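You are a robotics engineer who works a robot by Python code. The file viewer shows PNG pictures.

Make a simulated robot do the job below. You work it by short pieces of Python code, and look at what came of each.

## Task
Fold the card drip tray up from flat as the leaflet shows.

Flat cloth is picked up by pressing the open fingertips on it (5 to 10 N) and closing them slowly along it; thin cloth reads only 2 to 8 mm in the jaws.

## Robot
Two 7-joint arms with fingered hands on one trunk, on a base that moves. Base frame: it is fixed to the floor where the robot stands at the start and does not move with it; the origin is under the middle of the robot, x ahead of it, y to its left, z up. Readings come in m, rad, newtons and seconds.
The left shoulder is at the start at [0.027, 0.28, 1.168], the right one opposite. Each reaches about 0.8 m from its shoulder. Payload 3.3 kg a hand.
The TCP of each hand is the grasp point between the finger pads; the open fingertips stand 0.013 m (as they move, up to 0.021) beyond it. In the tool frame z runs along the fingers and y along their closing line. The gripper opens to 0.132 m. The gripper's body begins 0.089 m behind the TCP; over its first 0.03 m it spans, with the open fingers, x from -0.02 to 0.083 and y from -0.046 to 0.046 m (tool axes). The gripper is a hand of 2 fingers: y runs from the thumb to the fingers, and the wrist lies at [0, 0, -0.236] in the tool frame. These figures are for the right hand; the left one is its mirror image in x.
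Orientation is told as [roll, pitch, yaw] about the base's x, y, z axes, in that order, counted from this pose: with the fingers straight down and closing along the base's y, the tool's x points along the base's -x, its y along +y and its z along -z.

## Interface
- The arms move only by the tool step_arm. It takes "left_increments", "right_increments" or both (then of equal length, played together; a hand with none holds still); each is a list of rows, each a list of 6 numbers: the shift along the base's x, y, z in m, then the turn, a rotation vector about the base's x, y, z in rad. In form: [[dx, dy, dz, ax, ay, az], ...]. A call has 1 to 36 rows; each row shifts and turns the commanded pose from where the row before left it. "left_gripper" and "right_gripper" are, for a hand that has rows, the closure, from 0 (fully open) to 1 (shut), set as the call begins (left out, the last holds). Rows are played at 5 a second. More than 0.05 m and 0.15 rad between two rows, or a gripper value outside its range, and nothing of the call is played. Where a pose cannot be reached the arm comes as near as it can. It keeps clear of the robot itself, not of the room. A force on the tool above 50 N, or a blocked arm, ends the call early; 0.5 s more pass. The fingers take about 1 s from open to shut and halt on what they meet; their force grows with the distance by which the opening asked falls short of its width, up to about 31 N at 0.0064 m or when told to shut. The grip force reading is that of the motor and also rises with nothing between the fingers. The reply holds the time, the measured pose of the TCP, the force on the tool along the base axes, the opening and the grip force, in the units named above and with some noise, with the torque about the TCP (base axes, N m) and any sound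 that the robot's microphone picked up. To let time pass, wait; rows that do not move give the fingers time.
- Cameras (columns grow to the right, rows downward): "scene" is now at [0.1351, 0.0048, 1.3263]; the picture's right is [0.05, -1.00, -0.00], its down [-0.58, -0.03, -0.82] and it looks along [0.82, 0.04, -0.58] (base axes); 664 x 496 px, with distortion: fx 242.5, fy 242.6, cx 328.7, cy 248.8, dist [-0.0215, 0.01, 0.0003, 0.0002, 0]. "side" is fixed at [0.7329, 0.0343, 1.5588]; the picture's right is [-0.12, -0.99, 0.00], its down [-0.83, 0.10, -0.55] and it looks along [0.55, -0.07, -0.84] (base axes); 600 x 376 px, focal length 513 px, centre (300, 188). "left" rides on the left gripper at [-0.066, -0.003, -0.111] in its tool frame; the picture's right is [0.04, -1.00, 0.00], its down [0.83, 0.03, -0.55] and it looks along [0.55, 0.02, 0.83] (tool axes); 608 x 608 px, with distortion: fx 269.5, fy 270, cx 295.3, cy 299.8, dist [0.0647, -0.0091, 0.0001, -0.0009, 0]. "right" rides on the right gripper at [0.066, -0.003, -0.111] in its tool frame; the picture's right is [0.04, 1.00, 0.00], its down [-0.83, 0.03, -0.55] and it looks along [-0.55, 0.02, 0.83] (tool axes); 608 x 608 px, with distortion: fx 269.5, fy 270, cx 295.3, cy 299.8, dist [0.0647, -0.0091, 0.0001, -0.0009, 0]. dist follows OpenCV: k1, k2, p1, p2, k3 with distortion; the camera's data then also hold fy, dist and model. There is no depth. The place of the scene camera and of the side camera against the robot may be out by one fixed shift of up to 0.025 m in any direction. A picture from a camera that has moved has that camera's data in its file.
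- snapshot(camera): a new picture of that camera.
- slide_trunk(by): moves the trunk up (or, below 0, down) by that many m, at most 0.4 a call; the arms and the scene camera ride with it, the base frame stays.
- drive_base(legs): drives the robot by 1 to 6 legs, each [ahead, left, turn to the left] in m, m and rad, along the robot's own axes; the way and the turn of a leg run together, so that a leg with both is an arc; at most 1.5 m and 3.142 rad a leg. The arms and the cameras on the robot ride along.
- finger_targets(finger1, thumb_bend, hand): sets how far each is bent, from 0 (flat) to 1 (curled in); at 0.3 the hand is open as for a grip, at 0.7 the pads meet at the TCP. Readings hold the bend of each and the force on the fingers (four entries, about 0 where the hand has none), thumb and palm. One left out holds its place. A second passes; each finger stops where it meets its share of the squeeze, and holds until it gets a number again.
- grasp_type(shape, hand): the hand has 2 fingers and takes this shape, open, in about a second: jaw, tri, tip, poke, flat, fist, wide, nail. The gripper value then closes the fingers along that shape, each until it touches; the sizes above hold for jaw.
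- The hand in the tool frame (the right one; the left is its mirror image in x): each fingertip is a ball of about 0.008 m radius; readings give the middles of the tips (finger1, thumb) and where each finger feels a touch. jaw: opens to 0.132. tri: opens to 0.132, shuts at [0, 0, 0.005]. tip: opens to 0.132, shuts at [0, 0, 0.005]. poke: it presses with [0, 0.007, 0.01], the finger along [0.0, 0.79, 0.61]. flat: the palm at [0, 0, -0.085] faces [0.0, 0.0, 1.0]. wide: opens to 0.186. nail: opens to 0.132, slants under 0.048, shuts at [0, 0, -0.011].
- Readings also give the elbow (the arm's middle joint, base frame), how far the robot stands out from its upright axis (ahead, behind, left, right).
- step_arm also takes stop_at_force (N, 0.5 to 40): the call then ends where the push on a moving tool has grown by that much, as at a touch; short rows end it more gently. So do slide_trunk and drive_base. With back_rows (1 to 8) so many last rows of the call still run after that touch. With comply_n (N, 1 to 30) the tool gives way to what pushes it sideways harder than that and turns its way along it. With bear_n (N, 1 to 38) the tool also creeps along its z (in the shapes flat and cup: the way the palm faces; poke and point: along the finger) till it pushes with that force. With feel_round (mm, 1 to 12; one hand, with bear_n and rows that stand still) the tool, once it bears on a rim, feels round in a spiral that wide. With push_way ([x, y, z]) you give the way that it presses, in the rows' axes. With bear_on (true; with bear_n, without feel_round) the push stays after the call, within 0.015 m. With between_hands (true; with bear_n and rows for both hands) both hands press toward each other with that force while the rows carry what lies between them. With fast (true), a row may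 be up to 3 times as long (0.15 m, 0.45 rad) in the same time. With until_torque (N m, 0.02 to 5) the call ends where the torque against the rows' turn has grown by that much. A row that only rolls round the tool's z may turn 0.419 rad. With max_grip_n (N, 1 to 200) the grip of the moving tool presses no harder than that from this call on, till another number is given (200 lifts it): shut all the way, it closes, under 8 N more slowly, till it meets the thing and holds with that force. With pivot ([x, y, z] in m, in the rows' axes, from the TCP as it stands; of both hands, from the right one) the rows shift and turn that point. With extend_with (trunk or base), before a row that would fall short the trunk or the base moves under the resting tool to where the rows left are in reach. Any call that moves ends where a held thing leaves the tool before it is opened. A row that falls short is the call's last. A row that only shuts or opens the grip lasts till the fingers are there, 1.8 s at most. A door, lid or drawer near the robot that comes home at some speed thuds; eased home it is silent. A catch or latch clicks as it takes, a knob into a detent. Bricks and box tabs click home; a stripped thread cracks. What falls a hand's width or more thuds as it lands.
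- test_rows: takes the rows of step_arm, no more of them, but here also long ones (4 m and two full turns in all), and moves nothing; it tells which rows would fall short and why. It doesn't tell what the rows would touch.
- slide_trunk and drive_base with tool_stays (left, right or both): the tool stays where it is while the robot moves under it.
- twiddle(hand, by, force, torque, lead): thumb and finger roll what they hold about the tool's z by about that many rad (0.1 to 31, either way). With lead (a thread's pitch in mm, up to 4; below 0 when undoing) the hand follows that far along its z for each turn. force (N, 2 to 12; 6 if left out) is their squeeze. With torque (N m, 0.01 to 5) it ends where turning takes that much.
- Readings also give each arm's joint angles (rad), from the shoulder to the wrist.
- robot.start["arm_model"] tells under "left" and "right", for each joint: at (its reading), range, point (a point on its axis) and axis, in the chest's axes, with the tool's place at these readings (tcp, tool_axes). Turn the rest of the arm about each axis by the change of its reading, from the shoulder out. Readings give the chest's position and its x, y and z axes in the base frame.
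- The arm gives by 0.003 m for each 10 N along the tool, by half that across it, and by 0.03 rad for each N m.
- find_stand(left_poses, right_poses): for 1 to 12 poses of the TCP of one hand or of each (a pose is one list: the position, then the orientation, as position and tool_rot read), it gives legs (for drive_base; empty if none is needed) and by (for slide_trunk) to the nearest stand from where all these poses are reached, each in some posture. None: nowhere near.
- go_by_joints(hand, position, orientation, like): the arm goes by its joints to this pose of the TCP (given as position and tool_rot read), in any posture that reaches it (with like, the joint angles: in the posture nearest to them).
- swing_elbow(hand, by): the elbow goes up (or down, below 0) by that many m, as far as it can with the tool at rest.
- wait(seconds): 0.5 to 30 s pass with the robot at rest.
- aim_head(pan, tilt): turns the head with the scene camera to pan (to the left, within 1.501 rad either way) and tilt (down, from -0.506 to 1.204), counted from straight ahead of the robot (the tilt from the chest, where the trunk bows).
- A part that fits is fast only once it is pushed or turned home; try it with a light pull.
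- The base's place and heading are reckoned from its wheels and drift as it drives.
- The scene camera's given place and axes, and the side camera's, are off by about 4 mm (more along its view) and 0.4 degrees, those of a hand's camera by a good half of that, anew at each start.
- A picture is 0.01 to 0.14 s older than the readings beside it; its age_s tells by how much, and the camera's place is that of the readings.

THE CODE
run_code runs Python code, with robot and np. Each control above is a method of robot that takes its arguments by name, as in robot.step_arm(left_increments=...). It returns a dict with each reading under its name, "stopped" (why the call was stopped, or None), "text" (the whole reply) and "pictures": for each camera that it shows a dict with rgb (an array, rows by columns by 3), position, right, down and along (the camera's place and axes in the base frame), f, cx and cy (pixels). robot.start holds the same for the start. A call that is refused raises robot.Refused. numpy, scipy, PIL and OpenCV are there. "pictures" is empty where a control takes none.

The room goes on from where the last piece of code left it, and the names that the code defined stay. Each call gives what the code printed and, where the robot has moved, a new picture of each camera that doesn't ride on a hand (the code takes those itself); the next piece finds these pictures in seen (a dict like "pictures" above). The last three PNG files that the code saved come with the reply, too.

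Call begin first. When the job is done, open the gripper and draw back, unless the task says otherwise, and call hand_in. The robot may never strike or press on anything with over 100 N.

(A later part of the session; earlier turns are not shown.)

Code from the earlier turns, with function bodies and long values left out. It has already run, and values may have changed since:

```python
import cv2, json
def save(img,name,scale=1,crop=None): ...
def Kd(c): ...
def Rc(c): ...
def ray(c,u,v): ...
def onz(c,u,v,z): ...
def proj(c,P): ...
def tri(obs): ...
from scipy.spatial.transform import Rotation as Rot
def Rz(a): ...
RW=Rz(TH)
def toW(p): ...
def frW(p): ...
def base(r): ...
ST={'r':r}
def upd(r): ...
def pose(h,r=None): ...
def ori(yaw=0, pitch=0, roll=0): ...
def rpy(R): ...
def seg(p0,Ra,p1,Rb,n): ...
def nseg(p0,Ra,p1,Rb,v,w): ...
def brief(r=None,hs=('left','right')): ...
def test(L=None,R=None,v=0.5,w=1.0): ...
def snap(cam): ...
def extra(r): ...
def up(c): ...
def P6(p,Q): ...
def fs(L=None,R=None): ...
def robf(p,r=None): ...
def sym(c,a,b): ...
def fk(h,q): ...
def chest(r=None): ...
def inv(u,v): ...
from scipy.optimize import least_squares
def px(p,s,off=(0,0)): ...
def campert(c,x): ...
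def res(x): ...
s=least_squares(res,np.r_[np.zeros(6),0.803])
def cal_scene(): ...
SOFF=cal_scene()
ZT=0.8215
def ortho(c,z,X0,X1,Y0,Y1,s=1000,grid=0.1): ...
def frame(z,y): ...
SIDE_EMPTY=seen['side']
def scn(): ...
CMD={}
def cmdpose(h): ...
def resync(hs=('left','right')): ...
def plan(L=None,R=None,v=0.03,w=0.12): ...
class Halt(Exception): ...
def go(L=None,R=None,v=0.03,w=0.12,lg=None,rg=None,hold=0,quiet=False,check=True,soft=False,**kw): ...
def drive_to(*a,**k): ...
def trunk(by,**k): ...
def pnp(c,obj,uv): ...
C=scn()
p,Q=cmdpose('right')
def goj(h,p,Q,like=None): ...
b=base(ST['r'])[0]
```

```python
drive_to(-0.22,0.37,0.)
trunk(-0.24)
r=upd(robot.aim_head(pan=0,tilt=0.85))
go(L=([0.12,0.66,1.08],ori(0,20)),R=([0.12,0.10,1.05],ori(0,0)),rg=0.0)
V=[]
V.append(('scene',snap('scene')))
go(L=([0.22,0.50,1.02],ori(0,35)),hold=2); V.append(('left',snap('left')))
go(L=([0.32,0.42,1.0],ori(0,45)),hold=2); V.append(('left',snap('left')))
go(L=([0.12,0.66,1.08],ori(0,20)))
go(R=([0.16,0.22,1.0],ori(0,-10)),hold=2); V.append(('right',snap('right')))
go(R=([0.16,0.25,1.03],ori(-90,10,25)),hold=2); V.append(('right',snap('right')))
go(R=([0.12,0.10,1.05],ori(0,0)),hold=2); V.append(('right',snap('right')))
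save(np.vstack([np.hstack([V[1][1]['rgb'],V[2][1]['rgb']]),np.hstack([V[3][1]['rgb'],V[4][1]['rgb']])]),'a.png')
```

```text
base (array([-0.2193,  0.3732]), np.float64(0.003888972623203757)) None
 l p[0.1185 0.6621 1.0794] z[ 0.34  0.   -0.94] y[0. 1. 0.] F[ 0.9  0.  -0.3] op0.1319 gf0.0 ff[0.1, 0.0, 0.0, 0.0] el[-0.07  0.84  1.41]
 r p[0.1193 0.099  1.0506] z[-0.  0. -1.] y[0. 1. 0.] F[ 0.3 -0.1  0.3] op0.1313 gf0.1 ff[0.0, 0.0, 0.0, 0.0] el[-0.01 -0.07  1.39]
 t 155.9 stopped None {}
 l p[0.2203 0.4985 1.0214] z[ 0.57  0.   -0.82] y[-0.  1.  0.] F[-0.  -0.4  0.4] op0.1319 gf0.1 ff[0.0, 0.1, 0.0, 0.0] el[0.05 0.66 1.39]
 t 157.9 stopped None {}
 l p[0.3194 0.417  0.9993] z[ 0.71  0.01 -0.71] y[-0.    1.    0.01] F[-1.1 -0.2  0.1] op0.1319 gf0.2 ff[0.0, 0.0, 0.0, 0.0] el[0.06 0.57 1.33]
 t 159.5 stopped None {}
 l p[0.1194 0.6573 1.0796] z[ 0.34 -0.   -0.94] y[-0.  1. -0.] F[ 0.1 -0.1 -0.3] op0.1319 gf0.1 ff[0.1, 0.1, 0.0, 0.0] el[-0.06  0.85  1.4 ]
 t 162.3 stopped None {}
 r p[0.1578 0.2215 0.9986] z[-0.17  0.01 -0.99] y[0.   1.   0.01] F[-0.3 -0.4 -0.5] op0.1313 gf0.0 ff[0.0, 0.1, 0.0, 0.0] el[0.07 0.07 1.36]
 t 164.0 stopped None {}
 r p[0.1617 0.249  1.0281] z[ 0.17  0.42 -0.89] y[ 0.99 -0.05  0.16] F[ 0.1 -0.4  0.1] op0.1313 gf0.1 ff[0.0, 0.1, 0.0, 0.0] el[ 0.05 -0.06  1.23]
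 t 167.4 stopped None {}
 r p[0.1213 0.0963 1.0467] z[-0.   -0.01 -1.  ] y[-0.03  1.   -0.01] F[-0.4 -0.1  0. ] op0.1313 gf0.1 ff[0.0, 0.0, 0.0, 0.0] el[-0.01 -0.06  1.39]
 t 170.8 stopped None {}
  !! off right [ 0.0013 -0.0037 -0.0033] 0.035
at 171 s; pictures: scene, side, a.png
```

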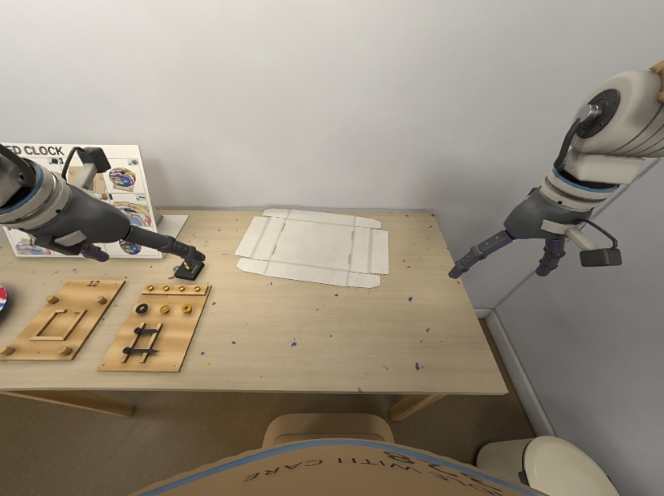

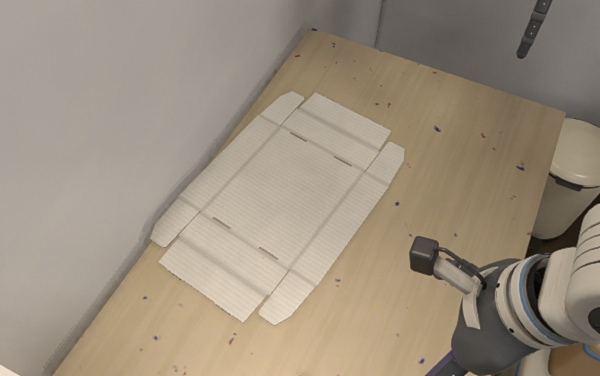

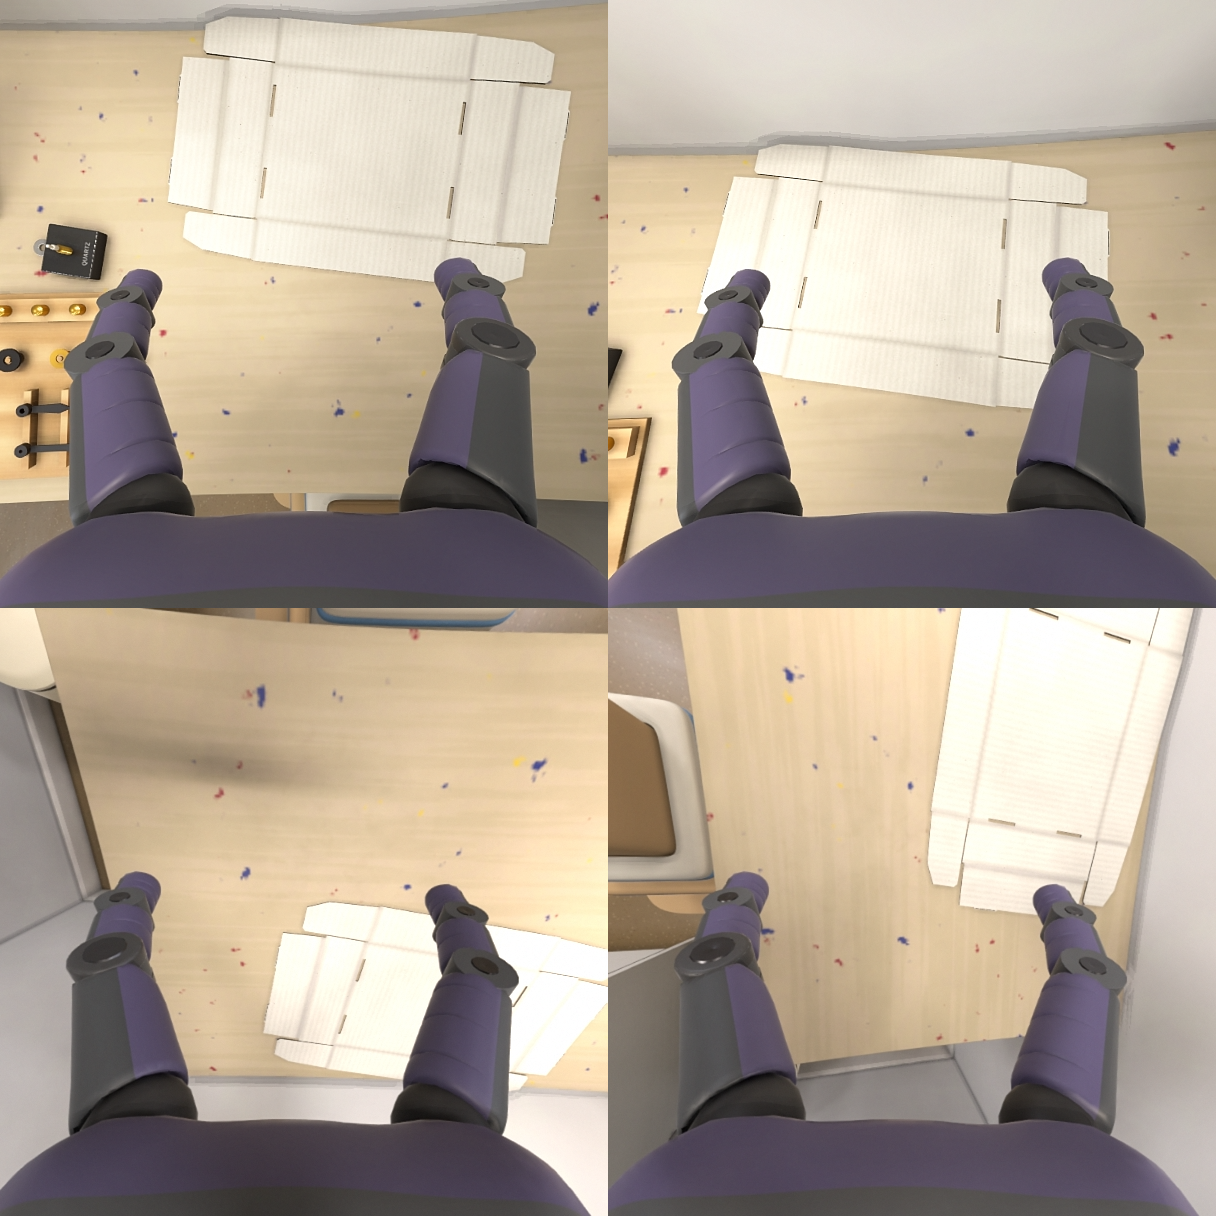

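```python
from scipy import ndimage as ndi
def blobs(c,thr=14):
    lab=cv2.cvtColor(c['rgb'],cv2.COLOR_RGB2LAB); bg=cv2.medianBlur(lab,21).astype(float); d=lab.astype(float)-bg
    out=[]
    for kind,m in (('b',-d[...,2]-0.5*np.maximum(d[...,1],0)*0),('r',d[...,1]*1.6+np.minimum(d[...,2],0)*1.6)):
        m=cv2.GaussianBlur(m,(0,0),0.7); L,n=ndi.label(m>thr*0.55)
        for i,sl in enumerate(ndi.find_objects(L),1):
            w=np.where(L[sl]==i,m[sl],0)
            if w.max()<thr*0.75 or (w>0).sum()>260: continue
            y,x=ndi.center_of_mass(w); u,v=x+sl[1].start,y+sl[0].start
            b=bg[int(v),int(u)]
            if b[2]<138 or b[0]<100: continue
            p=toW(onz(c,u,v,ZT))
            if 0.0<p[0]<0.53 and 0.04<p[1]<0.68: out.append((kind,u,v,p,w.sum()))
    return out
V.append(('side',SIDE_EMPTY))
BL=[]
for nm,c in V:
    cc=campert(c,np.r_[SOFF,0,0,0]) if nm=='scene' else (campert(c,s.x[:6]) if nm=='side' else c)
    B=blobs(cc); BL.append(B); print(nm,len(B))
for i in (0,1,3,6):
    print(V[i][0]); 
    for k,u,v,p,w in sorted(BL[i],key=lambda t:-t[4])[:10]: print('  ',k,p[:2],round(w))
```

```text
scene 8
left 22
left 15
right 25
right 15
right 17
side 10
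scene
   b [0.0408 0.1871] 491
   b [0.0883 0.4525] 412
   b [0.2021 0.1675] 291
   b [0.0908 0.5889] 192
   r [0.1879 0.6647] 191
   b [0.0666 0.6511] 149
   r [0.1209 0.1443] 91
   b [0.2129 0.3554] 76
left
   b [0.1965 0.1695] 3027
   b [0.0348 0.1907] 2694
   b [0.082  0.4555] 2003
   r [0.182 0.666] 1907
   b [0.2073 0.358 ] 1241
   b [0.0847 0.5912] 1074
   r [0.3213 0.1603] 1058
   r [0.2996 0.1535] 801
   b [0.0612 0.652 ] 551
   b [0.3438 0.6521] 518
right
   b [0.0398 0.1906] 4625
   b [0.0859 0.4542] 4328
   b [0.2005 0.1699] 2686
   r [0.1192 0.1472] 1566
   b [0.2108 0.3576] 1271
   r [0.3032 0.1521] 674
   r [0.5219 0.1087] 600
   b [0.1046 0.3719] 581
   r [0.3246 0.1611] 510
   b [0.2166 0.3853] 509
side
   b [0.0839 0.4535] 919
   b [0.0864 0.5885] 558
   b [0.0375 0.19  ] 542
   b [0.1983 0.1694] 480
   b [0.2087 0.3565] 316
   b [0.2427 0.5287] 129
   r [0.1171 0.147 ] 121
   r [0.5198 0.1069] 104
   r [0.3011 0.1512] 84
   r [0.3228 0.1598] 81
at 171 s; pictures: none, as the robot has not moved
```

```python
# cluster
tracks=[]
for i,B in enumerate(BL):
    for k,u,v,p,w in B:
        for t in tracks:
            if t['k']==k and np.linalg.norm(t['p'][:2]-p[:2])<0.008 and i not in t['o']: t['o'][i]=(u,v); break
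        else: tracks.append({'k':k,'p':p,'o':{i:(u,v)}})
tracks=[t for t in tracks if len(t['o'])>=2]; print(len(tracks))
def mount(c,x):
    d=dict(c); R=Rc(c); d['position']=np.array(c['position'])+R@x[:3]; R2=R@Rot.from_rotvec(x[3:6]).as_matrix()
    d['right'],d['down'],d['along']=R2.T; return d
names=['scene','left','right','side']
def resid(x):
    M={n:x[6*j:6*j+6] for j,n in enumerate(names)}; pv=x[24:24+6*len(V)].reshape(-1,6); pts=x[24+6*len(V):].reshape(-1,2); out=[]
    cams=[mount(mount(c,M[n]),pv[i]) for i,(n,c) in enumerate(V)]
    for t,p in zip(tracks,pts):
        for i,uv in t['o'].items(): out+=list((proj(cams[i],frW([p[0],p[1],ZT]))[0]-uv)/0.4)
    for n in names:
        sp,sr={'scene':(0.008,0.007),'side':(0.03,0.02)}.get(n,(0.0025,0.004))
        out+=list(M[n][:3]/sp)+list(M[n][3:]/sr)
    out+=list((pv[:,:3]/0.0005).ravel())+list((pv[:,3:]/0.0015).ravel())
    return np.array(out)
x0=np.r_[np.zeros(24+6*len(V)),np.array([t['p'][:2] for t in tracks]).ravel()]
sb=least_squares(resid,x0,loss='soft_l1',x_scale=0.002)
MT={n:sb.x[6*j:6*j+6] for j,n in enumerate(names)}
for n in names: print(n,MT[n])
print(np.median(abs(sb.fun)),np.max(abs(sb.fun)))
SP=[(t['k'],p) for t,p in zip(tracks,sb.x[24+6*len(V):].reshape(-1,2))]
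_side=mount(SIDE_EMPTY,MT['side']); SIDEW=(toW(_side['position']),RW.T@Rc(_side))
def cam(n,c=None):
    c=c or snap(n)
    if n=='side':
        d=dict(c); d['position']=frW(SIDEW[0]); d['right'],d['down'],d['along']=(RW@SIDEW[1]).T; return d
    return mount(c,MT[n])
im=ortho(cam('left',V[1][1]),ZT+0.002,0.2,0.58,0.15,0.69,2600,0.05); save(im,'a.png')
im=ortho(cam('left',V[2][1]),ZT+0.002,0.2,0.58,0.15,0.69,2600,0.05); save(im,'b.png')
```

```text
25
scene [-0.0072  0.0038 -0.0057  0.0013  0.003  -0.0028]
left [-0.      0.0009  0.0005  0.0002 -0.0005 -0.0022]
right [ 0.0006 -0.0024 -0.0021  0.0007 -0.0004  0.0006]
side [-0.0078  0.0087 -0.013  -0.001   0.0079  0.0055]
0.1943396031131428 24.41762563054951
at 171 s; pictures: a.png, b.png
```

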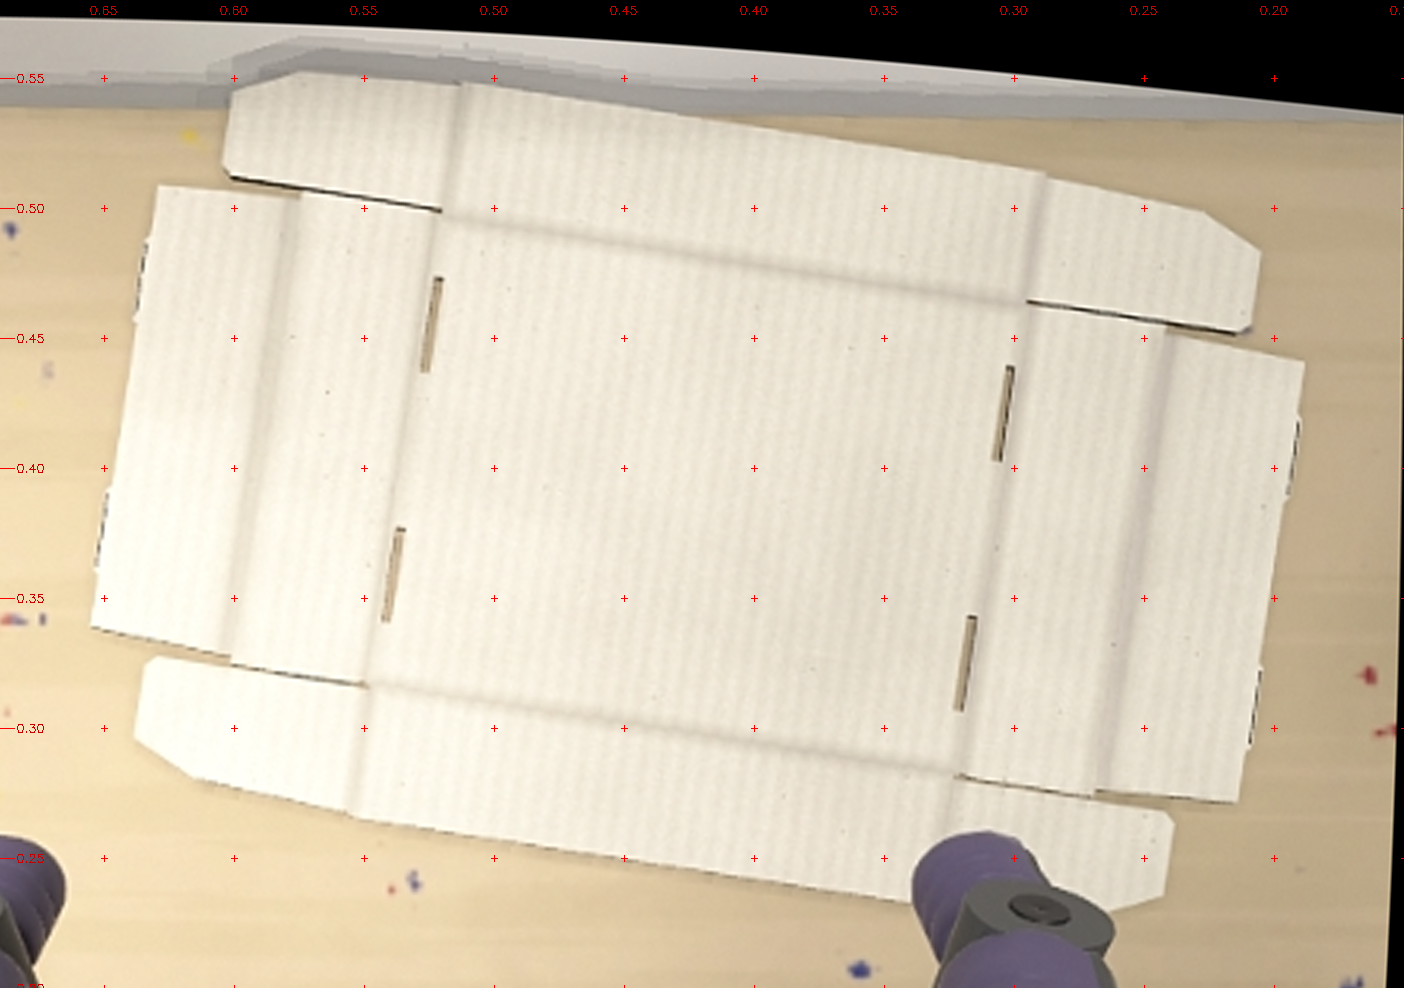

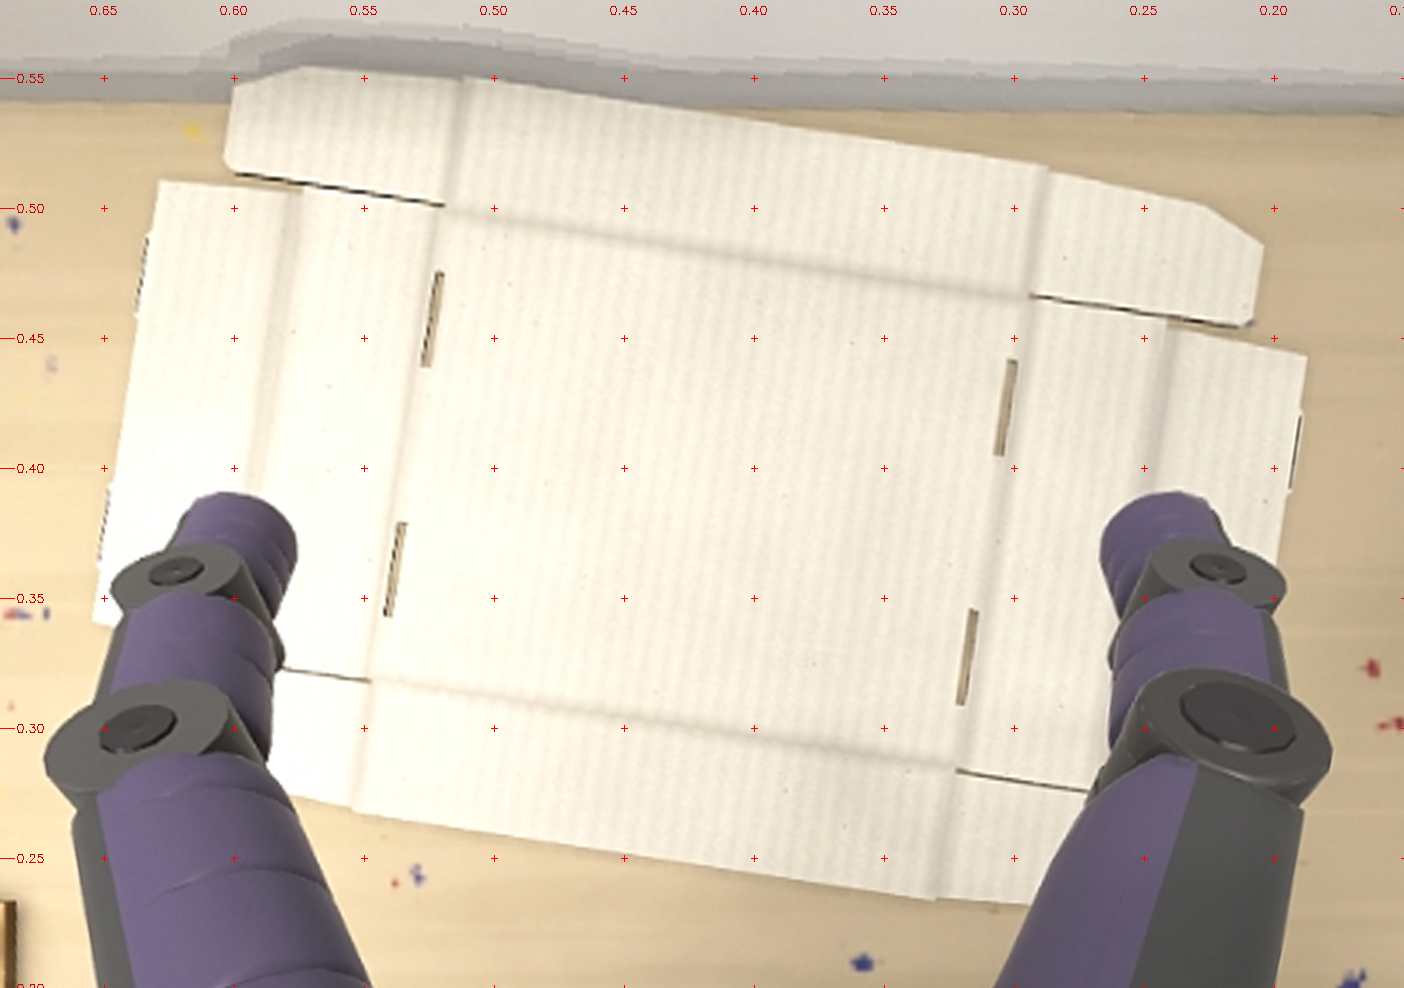

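```python
r=upd(robot.aim_head(pan=0,tilt=0.6))
go(L=([0.10,0.70,1.10],ori(0,0)),R=([0.10,0.37,1.15],ori(0,-15)),hold=1)
tiles=[]
def tile(label):
    c=cam('scene'); uv=proj(c,frW(pose('right')[0]))[0].astype(int)
    im=np.ascontiguousarray(c['rgb'][uv[1]-110:uv[1]+30,uv[0]-85:uv[0]+85]); im=cv2.resize(im,None,fx=3,fy=3,interpolation=cv2.INTER_CUBIC)
    cv2.putText(im,label,(5,410),0,0.8,(255,0,0),2); tiles.append(im)
    r=ST['r']; print(label,r['right_fingertips'],r['right_bend'],r['right_opening'])
    return snap('right')['rgb']
hs=[]
def shape(h,s):
    r=upd(robot.grasp_type(shape=s,hand=h)); extra(r); return r
def grip(h,g,n=5,**kw):
    return go(**{h[0].upper():(None,None),h[0]+'g':g},hold=n,quiet=True,check=False,**kw)
shape('right','nail')
for g in (0.55,0.7,0.85,1.0):
    grip('right',g,6); hs.append(tile(f'nail {g}'))
shape('right','poke'); hs.append(tile('poke'))
shape('right','flat'); hs.append(tile('flat'))
save(np.vstack([np.hstack(tiles[:3]),np.hstack(tiles[3:])]),'a.png')
save(np.vstack([np.hstack([h[200:560,50:550] for h in hs[:3]]),np.hstack([h[200:560,50:550] for h in hs[3:]])]),'b.png')
```

```text
Traceback (most recent call last):
  File "code41", line 3, in <module>
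    go(L=([0.10,0.70,1.10],ori(0,0)),R=([0.10,0.37,1.15],ori(0,-15)),hold=1)
    ~~^^^^^^^^^^^^^^^^^^^^^^^^^^^^^^^^^^^^^^^^^^^^^^^^^^^^^^^^^^^^^^^^^^^^^^
  File "code28", line 28, in go
    if 'every row is in reach' not in t['text']: raise Halt('TEST: '+t['text'])
                                                 ^^^^^^^^^^^^^^^^^^^^^^^^^^^^^^
Halt: TEST: right hand would fall short: row 10 (row 10: the arm would meet the robot's body; short by 0.023 m and 0.017 rad; the last pose is in reach with the trunk moved by -0.05 m; with extend_with the robot looks for a place from which the rows are in reach)
left fingertips at the last pose, as now bent (base frame): [[0.746, -0.042, 1.095], [0.87, -0.125, 1.095]]
right fingertips at the last pose, as now bent (base frame): [[1.02, -0.227, 1.142], [1.146, -0.304, 1.143]]
at 172 s; pictures: scene, side
```

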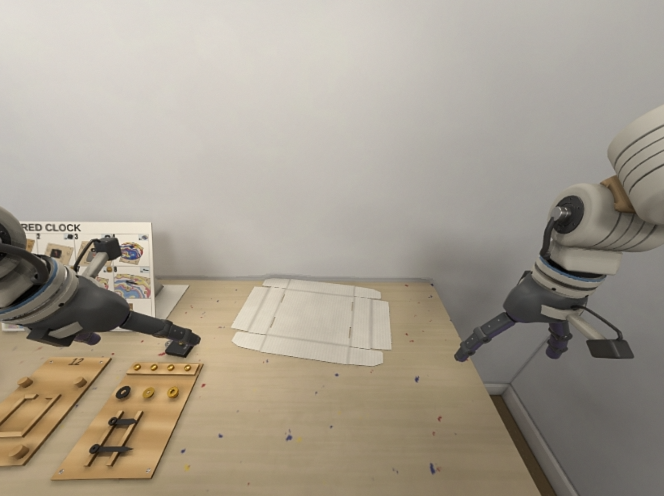

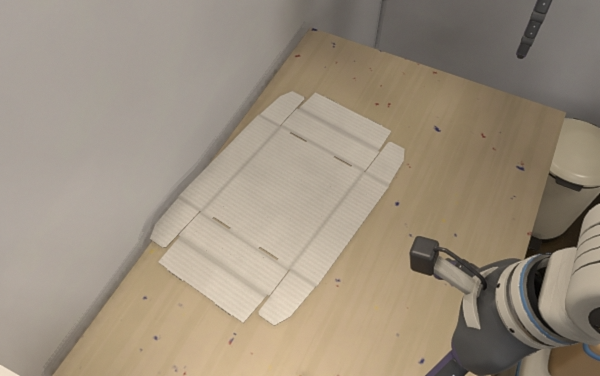

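```python
go(L=([0.10,0.74,1.10],ori(0,0)),R=([0.12,0.35,1.08],ori(0,-5)),hold=1)
tiles=[]
def tile(label):
    c=cam('scene'); uv=proj(c,frW(pose('right')[0]))[0].astype(int)
    im=np.ascontiguousarray(c['rgb'][uv[1]-110:uv[1]+30,uv[0]-85:uv[0]+85]); im=cv2.resize(im,None,fx=3,fy=3,interpolation=cv2.INTER_CUBIC)
    cv2.putText(im,label,(5,410),0,0.8,(255,0,0),2); tiles.append(im)
    r=ST['r']; print(label,r['right_fingertips'],r['right_bend'],r['right_opening'])
    return snap('right')['rgb']
hs=[]
def shape(h,s):
    r=upd(robot.grasp_type(shape=s,hand=h)); extra(r); return r
def grip(h,g,n=5,**kw):
    return go(**{h[0].upper():(None,None),h[0]+'g':g},hold=n,quiet=True,check=False,**kw)
shape('right','nail')
for g in (0.55,0.7,0.85,1.0):
    grip('right',g,6); hs.append(tile(f'nail {g}'))
shape('right','poke'); hs.append(tile('poke'))
shape('right','flat'); hs.append(tile('flat'))
save(np.vstack([np.hstack(tiles[:3]),np.hstack(tiles[3:])]),'a.png')
save(np.vstack([np.hstack([h[200:560,50:550] for h in hs[:3]]),np.hstack([h[200:560,50:550] for h in hs[3:]])]),'b.png')
```

```text
l p[0.1006 0.7397 1.1006] z[-0.  0. -1.] y[ 0.  1. -0.] F[0.  0.9 0.1] op0.1319 gf0.0 ff[0.0, 0.1, 0.0, 0.0] el[-0.08  0.85  1.4 ]
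 r p[0.1207 0.3504 1.0765] z[-0.09 -0.01 -1.  ] y[-0.03  1.   -0.  ] F[ 0.2 -0.2  0.2] op0.1313 gf0.0 ff[0.0, 0.1, 0.0, 0.1] el[0.03 0.16 1.4 ]
 t 174.4 stopped None {}
nail 0.55 [[-0.0001, 0.0376, -0.0041], [0.0006, -0.0376, -0.0045]] [0.54, 0.4] 0.0584
  !! off right [ 0.0004 -0.0004 -0.0049] 0.028
nail 0.7 [[0.0, 0.0269, -0.0114], [0.0003, -0.0278, -0.0106]] [0.62, 0.46] 0.0392
  !! off right [ 0.0004 -0.0004 -0.0049] 0.028
nail 0.85 [[-0.0008, 0.0169, -0.0111], [0.0001, -0.0193, -0.0115]] [0.7, 0.53] 0.0176
  !! off right [ 0.0004 -0.0004 -0.0049] 0.028
nail 1.0 [[0.0003, 0.0051, -0.0115], [0.0001, -0.0066, -0.0121]] [0.76, 0.87] 0.0
poke [[-0.0005, 0.01, -0.0307], [-0.0006, 0.0028, 0.0041]] [0.8, 0.33] 0.0
flat [[-0.0004, 0.0341, 0.0163], [0.0007, 0.0242, 0.0008]] [0.5, 0.3] 0.0
at 188 s; pictures: scene, side, a.png, b.png
```

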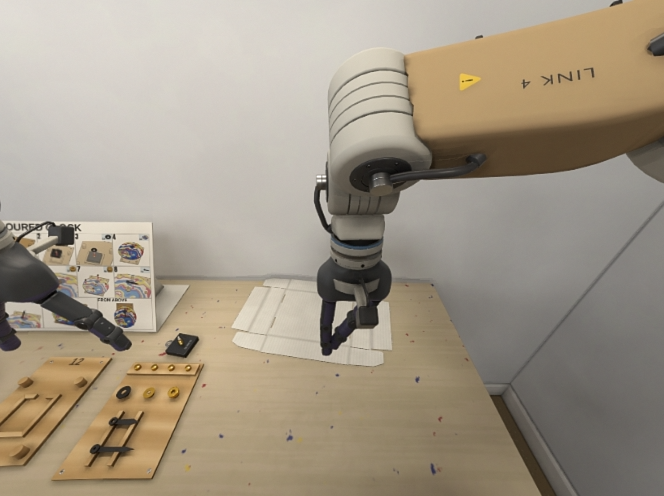

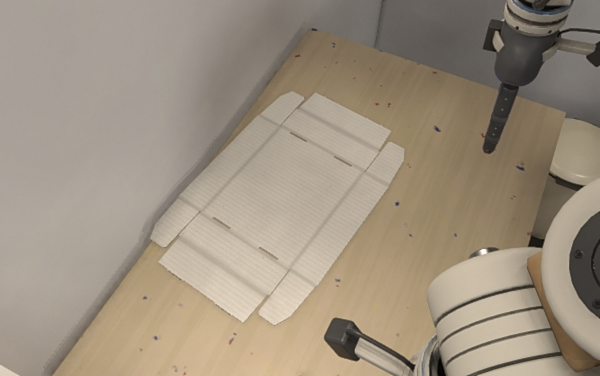

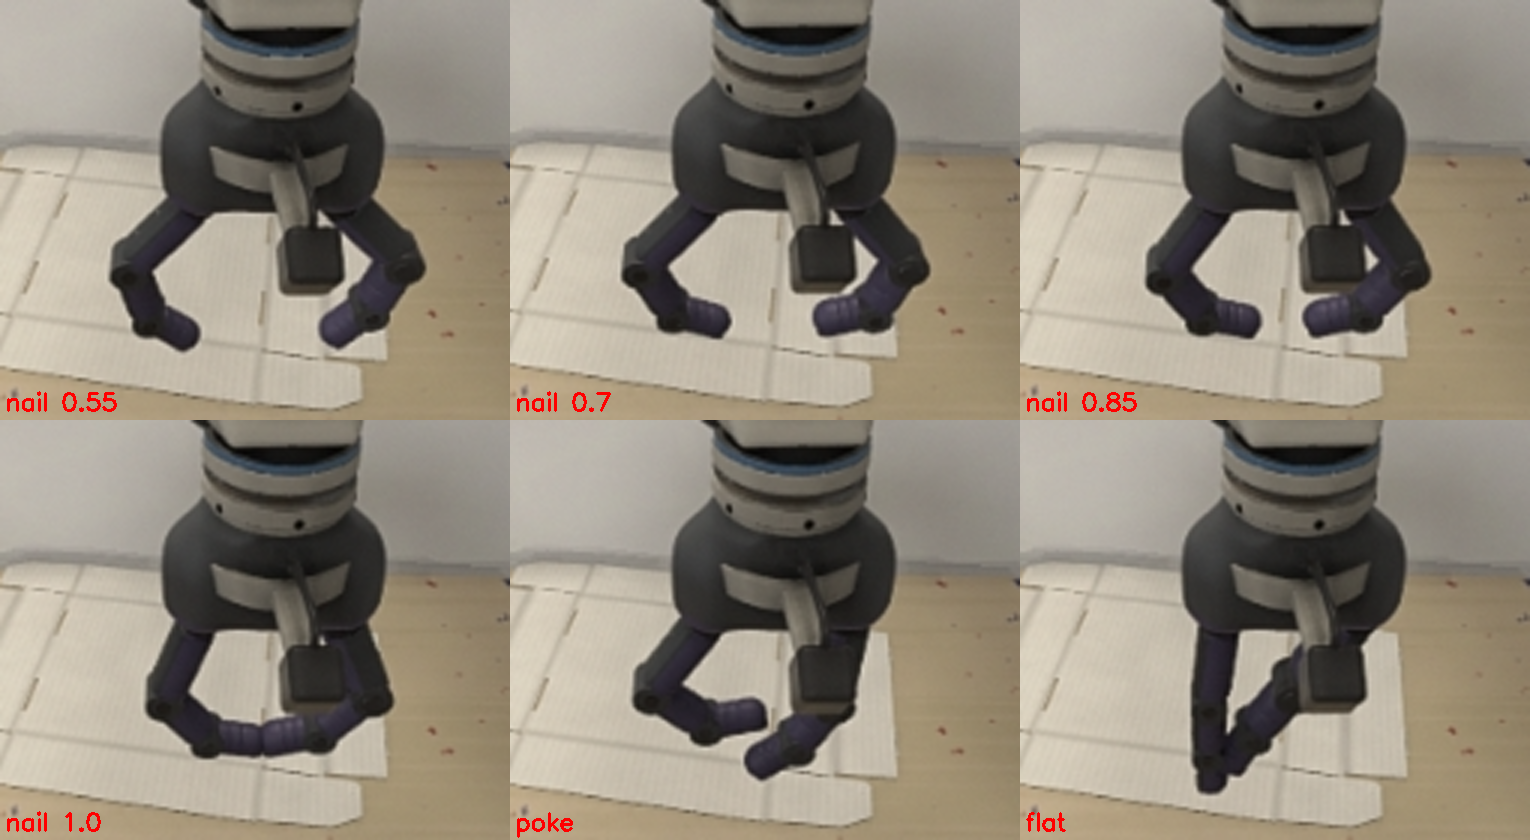

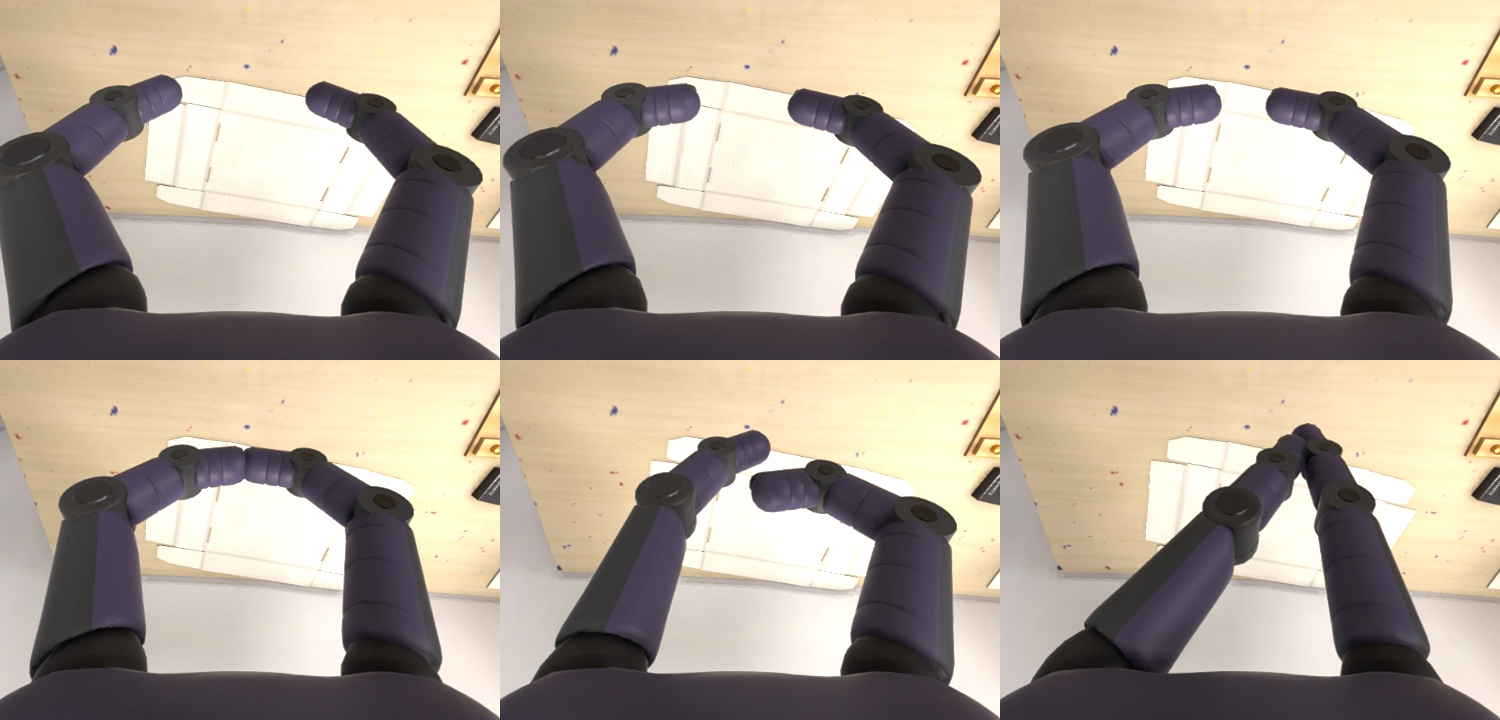

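```python
shape('right','jaw'); r=upd(robot.aim_head(pan=0,tilt=0.85)); resync()
print('front edge',[toW(onz(cam('left',V[1][1]),*p,ZT))[:2] for p in [(230,494),(380,492),(580,501)]],[toW(onz(cam('right',V[3][1]),*p,ZT))[:2] for p in [(250,9),(480,22)]])
print('right edge',[toW(onz(cam('right',V[3][1]),*p,ZT))[:2] for p in [(48,40),(100,250)]])
TC=0.0025; ZC=ZT+TC
TR={'c':np.array([0.3915,0.4210]),'a':np.radians(-8.6)}   # tray frame: x=v (across), y=u (along)
def T(v,u,z=0.):
    return np.r_[TR['c'],ZT]+Rz(TR['a'])@np.array([v,u,z])
def TQ(Q): return Rz(TR['a'])@Q
def tipat(c,Q,t=(0,0,0.005)): return (np.array(c)-Q@np.array(t),Q)
QL=ori(0,35,-12);QR=ori(0,35,15)
go(L=tipat(T(-0.06,0.085,0.09),QL),R=tipat(T(-0.06,-0.085,0.09),QR),lg=0.98,rg=0.98,hold=3)
go(L=tipat(T(-0.06,0.085,0.018),QL),R=tipat(T(-0.06,-0.085,0.018),QR),v=0.015,hold=3)
print(ST['r']['left_fingertips'],ST['r']['right_fingertips'])
```

```text
front edge [array([-0.009 ,  0.5865]), array([-0.0084,  0.4119]), array([-0.0123,  0.1984])] [array([-0.0113,  0.1836]), array([-0.0094,  0.3688])]
right edge [array([0.0177, 0.0212]), array([0.1873, 0.0149])]
 l p[0.3425 0.5139 0.9171] z[ 0.57 -0.17 -0.8 ] y[-0.    0.98 -0.2 ] F[ 0.2 -0.3  0.3] op0.0544 gf0.0 ff[0.0, 0.0, 0.0, 0.1] el[0.08 0.72 1.27]
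 r p[0.3172 0.3438 0.916 ] z[ 0.57  0.21 -0.79] y[-0.01  0.97  0.25] F[-0.2  1.3  0. ] op0.0189 gf0.1 ff[0.0, 0.0, 0.1, 0.0] el[0.09 0.12 1.28]
 t 195.1 stopped None {}
 l p[0.3389 0.5152 0.844 ] z[ 0.57 -0.17 -0.8 ] y[-0.    0.98 -0.2 ] F[-0.9 -0.7  0.5] op0.0134 gf0.0 ff[0.1, 0.0, 0.1, 0.0] el[0.09 0.71 1.21]
 r p[0.3174 0.3436 0.8453] z[ 0.57  0.21 -0.79] y[-0.01  0.97  0.25] F[ 0.4 -0.4  0.3] op0.0024 gf0.1 ff[0.0, 0.0, 0.0, 0.0] el[0.09 0.12 1.21]
 t 197.4 stopped None {}
[[-0.0006, 0.0091, 0.0065], [0.0005, -0.0222, 0.0054]] [[-0.0005, 0.0085, 0.0051], [-0.0004, -0.01, 0.0047]]
at 197 s; pictures: scene, side
```

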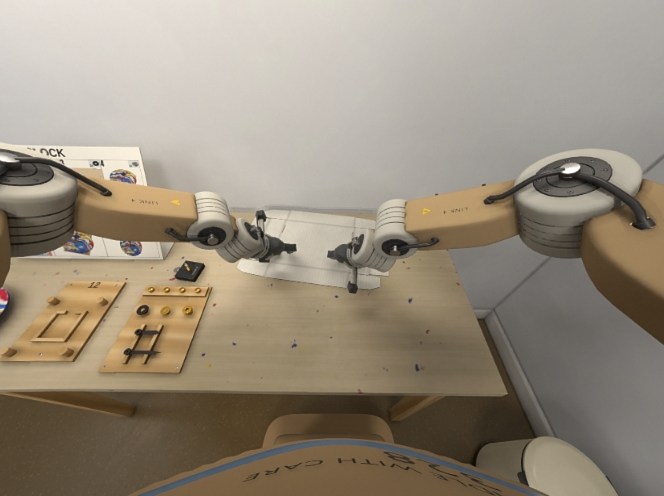

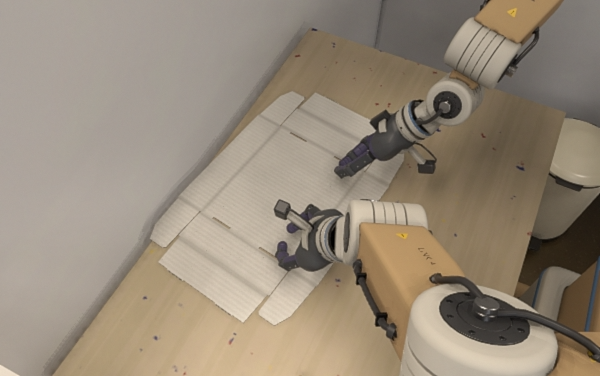

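```python
def tips(h,r=None):
    r=r or ST['r']; p,Q=pose(h,r); return p+np.array(r[h+'_fingertips'])@Q.T
def FW(h,r=None): return np.array((r or ST['r'])[h+'_wrist_force'])@RW
def touch(h,d,f=2.0,v=0.0015):
    p,Q=cmdpose(h); r=go(**{h[0].upper():(p+np.array(d),Q)},v=v,stop_at_force=f,quiet=True,check=False)
    print(' touch',h,'tips',tips(h),'F',FW(h).round(1)); return r
_extra=extra
def extra(r):
    out=[l for l in r['text'].split('\n') if not l.startswith(('left_','right_','t:','trunk travel','robot x','stands out','chest ','head pan','right joints allow','left joints allow'))]
    out=[l.replace('the force on the tool changed by as much as was asked; the commanded pose now lies on the row\'s line, as far along as the tool got','force') for l in out]
    if out: print('  >>',' | '.join(out))
grip('left',0.98,4)
touch('left',[0,0,-0.016]); touch('right',[0,0,-0.016])
DOWN=[0.,0.,-1.]
pl,_=cmdpose('left');pr,_=cmdpose('right')
r=go(L=[(pl,None),(pl,None),(pl,None),(pl+[-0.05,0,0],None)],R=[(pr,None),(pr,None),(pr,None),(pr+[-0.05,0,0],None)],v=0.006,bear_n=2.5,push_way=DOWN,hold=2)
print(tips('left'),tips('right'))
```

```text
>> stopped in row 6 (left hand): force
 touch left tips [[0.345  0.523  0.8323]
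 [0.3452 0.504  0.8359]] F [ 0.5 -0.9  1. ]
  >> stopped in row 7 (right hand): force
 touch right tips [[0.3226 0.3522 0.837 ]
 [0.3218 0.3351 0.8339]] F [1.  0.3 0.3]
 l p[0.2918 0.5136 0.837 ] z[ 0.57 -0.17 -0.8 ] y[-0.    0.98 -0.2 ] F[ 1.6 -0.5  2.4] op0.0035 gf0.0 ff[2.6, 0.0, 0.1, 0.0] el[0.08 0.73 1.21]
 r p[0.2684 0.344  0.8384] z[ 0.57  0.21 -0.79] y[-0.01  0.97  0.25] F[ 0.5 -1.5  1.7] op0.0017 gf0.0 ff[0.1, 0.0, 2.6, 0.1] el[0.09 0.11 1.2 ]
 t 205.8 stopped None {'left_touch': [[0.0052, 0.0087, 0.0134], None], 'right_touch': [None, [0.0046, -0.0127, 0.0137]]}
[[0.2951 0.5227 0.8313]
 [0.2949 0.5028 0.8353]] [[0.2717 0.3532 0.8367]
 [0.2717 0.3353 0.8321]]
at 206 s; pictures: scene, side
```

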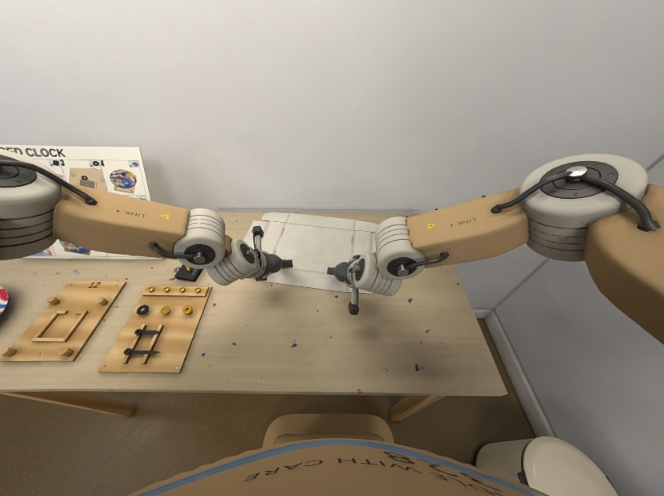

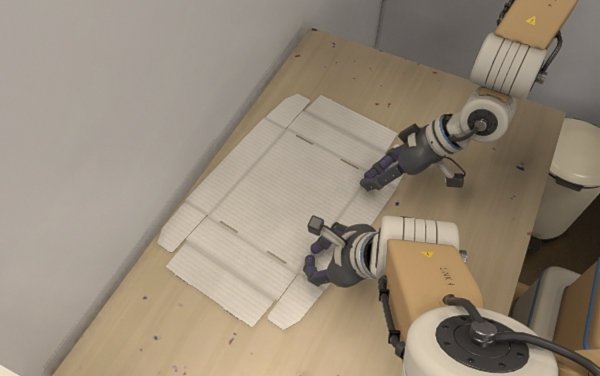

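```python
HV=0.092;HU=0.1142;HE=0.117;HW=0.050;LE=0.084;HO=0.0505;HS=0.0065;HI=0.049
ANG={}
def A(k): return np.radians(ANG.get(k,0.))
# sides: s=-1 front (v<0), +1 back ; ends: e=+1 (u>0), -1
def wallpt(s,u,h,ang=None,off=0.):
    a=A(('S',s)) if ang is None else np.radians(ang)
    # off>0: to the outer (under) side
    return np.array([s*(HV+h*np.cos(a)+off*np.sin(a)),u,TC/2+h*np.sin(a)-off*np.cos(a)])
def earpt(s,e,l,h,ang=None,wang=None,off=0.):
    b=A(('E',s,e)) if ang is None else np.radians(ang)
    return wallpt(s,e*(HU+l*np.cos(b)+off*np.sin(b)),h,wang,-l*np.sin(b)+off*np.cos(b))
def endpt(e,v,d,angs=None,off=0.):
    a=[A(('O',e)),A(('T',e)),A(('I',e))] if angs is None else np.radians(angs)
    p=np.array([HE,TC/2]);t=0
    for L,ai in zip((HO,HS,9),a):
        t+=ai; dd=np.array([np.cos(t),np.sin(t)]); p=p+dd*min(d,L); d-=L
        if d<=1e-9: break
    p=p+off*np.array([np.sin(t),-np.cos(t)])
    return np.array([v,e*p[0],p[1]])
def panels():
    P={'base':[[-HV,-HE,TC],[-HV,HE,TC],[HV,HE,TC],[HV,-HE,TC]]}
    for s in (-1,1):
        P['S',s]=[wallpt(s,-HU,0),wallpt(s,HU,0),wallpt(s,HU,HW),wallpt(s,-HU,HW)]
        for e in (-1,1):
            P['E',s,e]=[earpt(s,e,l,h) for l,h in [(0,0.001),(0.080,0.001),(LE,0.005),(LE,0.032),(0.060,0.045),(0,0.049)]]
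            P['slot',s,e]=[[s*0.0307,e*0.1115,TC],[s*0.0667,e*0.1115,TC]]
    for e in (-1,1):
        P['O',e]=[endpt(e,v,d) for v,d in [(-HV,0),(HV,0),(HV,HO),(-HV,HO)]]
        P['I',e]=[endpt(e,v,d) for v,d in [(-0.09,HO+HS),(0.09,HO+HS),(0.086,HO+HS+HI),(-0.086,HO+HS+HI)]]
    return {k:np.array([T(*q) for q in v]) for k,v in P.items()}
def over(c,scale=2,crop=None,draw=True,pts=None):
    im=c['rgb']; x0,y0=0,0
    if crop=='auto':
        uv=proj(c,frW(np.vstack(list(panels().values())))); lo=np.maximum(uv.min(0)-20,0).astype(int); hi=np.minimum(uv.max(0)+20,im.shape[1::-1]).astype(int); crop=(lo[0],lo[1],hi[0],hi[1])
    if crop is not None: x0,y0,x1,y1=crop; im=im[y0:y1,x0:x1]
    im=cv2.resize(im,None,fx=scale,fy=scale,interpolation=cv2.INTER_CUBIC)
    def f(Q): return np.round(((proj(c,frW(Q))-[x0,y0]+0.5)*scale-0.5)*16).astype(np.int32)
    if draw:
        for k,Pn in panels().items():
            Q=np.vstack([np.linspace(Pn[i],Pn[(i+1)%len(Pn)],6) for i in range(len(Pn))])
            if (((frW(Q)-c['position'])@np.array(c['along']))<0.02).any(): continue
            cv2.polylines(im,[f(Q)],False,(255,0,0) if k[0] in 'bsO' else ((0,160,0) if k[0] in 'SI' else (0,0,255)),1,cv2.LINE_AA,4)
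    if pts is not None:
        for q in f(np.atleast_2d(pts)): cv2.circle(im,tuple(int(x) for x in q),48,(255,0,255),1,cv2.LINE_AA,4)
    print('crop',crop,'scale',scale)
    return im
def fit_tray(obs):
    # obs: list of (cam,(u,v),local point)
    def f(x):
        return np.concatenate([proj(c,frW(np.r_[x[:2],ZT]+Rz(x[2])@np.array(q)))[0]-uv for c,uv,q in obs])
    s=least_squares(f,np.r_[TR['c'],TR['a']],x_scale=0.01); TR['c']=s.x[:2];TR['a']=s.x[2]; print('tray',TR['c'],np.degrees(TR['a']).round(2),np.round(s.fun,1))
def autofit(cs,rng=0.02,arng=6,slots=((-1,-1),(-1,1),(1,-1),(1,1))):
    # dark slot marks + (flat) outline contrast
    from scipy.optimize import minimize
    ims=[]
    for c in cs:
        lab=cv2.cvtColor(c['rgb'],cv2.COLOR_RGB2LAB).astype('f'); g=lab[...,0]-2*(lab[...,2]-128); ims.append(cv2.GaussianBlur(g,(0,0),0.7))
    vv=np.linspace(0.033,0.0645,8)
    C0=np.array([[s*v,e*0.1115,TC] for s,e in slots for v in vv]); d=np.array([0,0.0055,0])
    E0=np.array([[s*v,e*0.1115,TC] for s,e in slots for v in (0.033,0.0645)]);E1=np.array([[s*v,e*0.1115,TC] for s,e in slots for v in (0.027,0.0705)])
    def samp(i,x,Pl):
        uv=proj(cs[i],frW(np.r_[x[:2],ZT]+Pl@Rz(x[2]).T)); return ndi.map_coordinates(ims[i],[uv[:,1],uv[:,0]],order=1,cval=0)
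    def sc(x):
        t=0
        for i in range(len(cs)):
            a,b,c_=samp(i,x,C0),samp(i,x,C0+d),samp(i,x,C0-d); ok=(a>50)
            t+=(np.clip(np.minimum(b,c_)-a,0,60)*ok).sum()
            e0,e1=samp(i,x,E0),samp(i,x,E1); t+=0.7*(np.clip(e1-e0,0,60)*(e0>50)).sum()
        return -t
    x0=np.r_[TR['c'],TR['a']];best=[]
    for da in np.radians(np.arange(-arng,arng+.1,1.5)):
        for dx in np.arange(-rng,rng+1e-6,0.008):
            for dy in np.arange(-rng,rng+1e-6,0.002):
                x=x0+np.r_[(Rz(x0[2])@[dx,dy,0])[:2],da]; best.append((sc(x),tuple(x)))
    best.sort(); out=[]
    for _,x in best[:4]:
        x=np.array(x); m=minimize(sc,x,method='Nelder-Mead',options=dict(initial_simplex=x+np.vstack([np.zeros(3),np.diag([0.004,0.002,0.015])]),xatol=1e-4,fatol=0.5)); out.append((m.fun,tuple(m.x)))
    f,x=min(out); TR['c']=np.array(x[:2]);TR['a']=x[2]; print('tray',TR['c'],np.degrees(TR['a']).round(2),'score',round(-f))
D=cam('side'); autofit([D],0.03)
pl,_=cmdpose('left');pr,_=cmdpose('right')
r=go(L=[(pl+[-0.03,0,0],None)],R=[(pr+[-0.03,0,0],None)],v=0.004,bear_n=3,push_way=DOWN,hold=2)
D=cam('side'); autofit([D],0.035); save(over(D,3,'auto'),'a.png')
```

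```text
tray [0.377 0.422] -8.19 score 1226
 l p[0.2604 0.5148 0.8365] z[ 0.57 -0.17 -0.8 ] y[-0.    0.98 -0.2 ] F[-0.5  1.1  3.3] op0.0028 gf0.1 ff[4.0, 0.0, 0.1, 0.1] el[0.08 0.74 1.21]
 r p[0.2389 0.3446 0.8371] z[ 0.58  0.21 -0.79] y[-0.01  0.97  0.25] F[ 1.1 -0.8  5. ] op0.0023 gf0.1 ff[0.0, 0.0, 5.1, 0.1] el[0.09 0.11 1.2 ]
 t 208.1 stopped None {'left_touch': [[0.005, 0.0071, 0.0141], None], 'right_touch': [None, [0.0046, -0.0096, 0.0139]]}
tray [0.3546 0.4157] -13.32 score 1211
crop (np.int64(148), np.int64(76), np.int64(447), np.int64(349)) scale 3
at 208 s; pictures: scene, side, a.png
```

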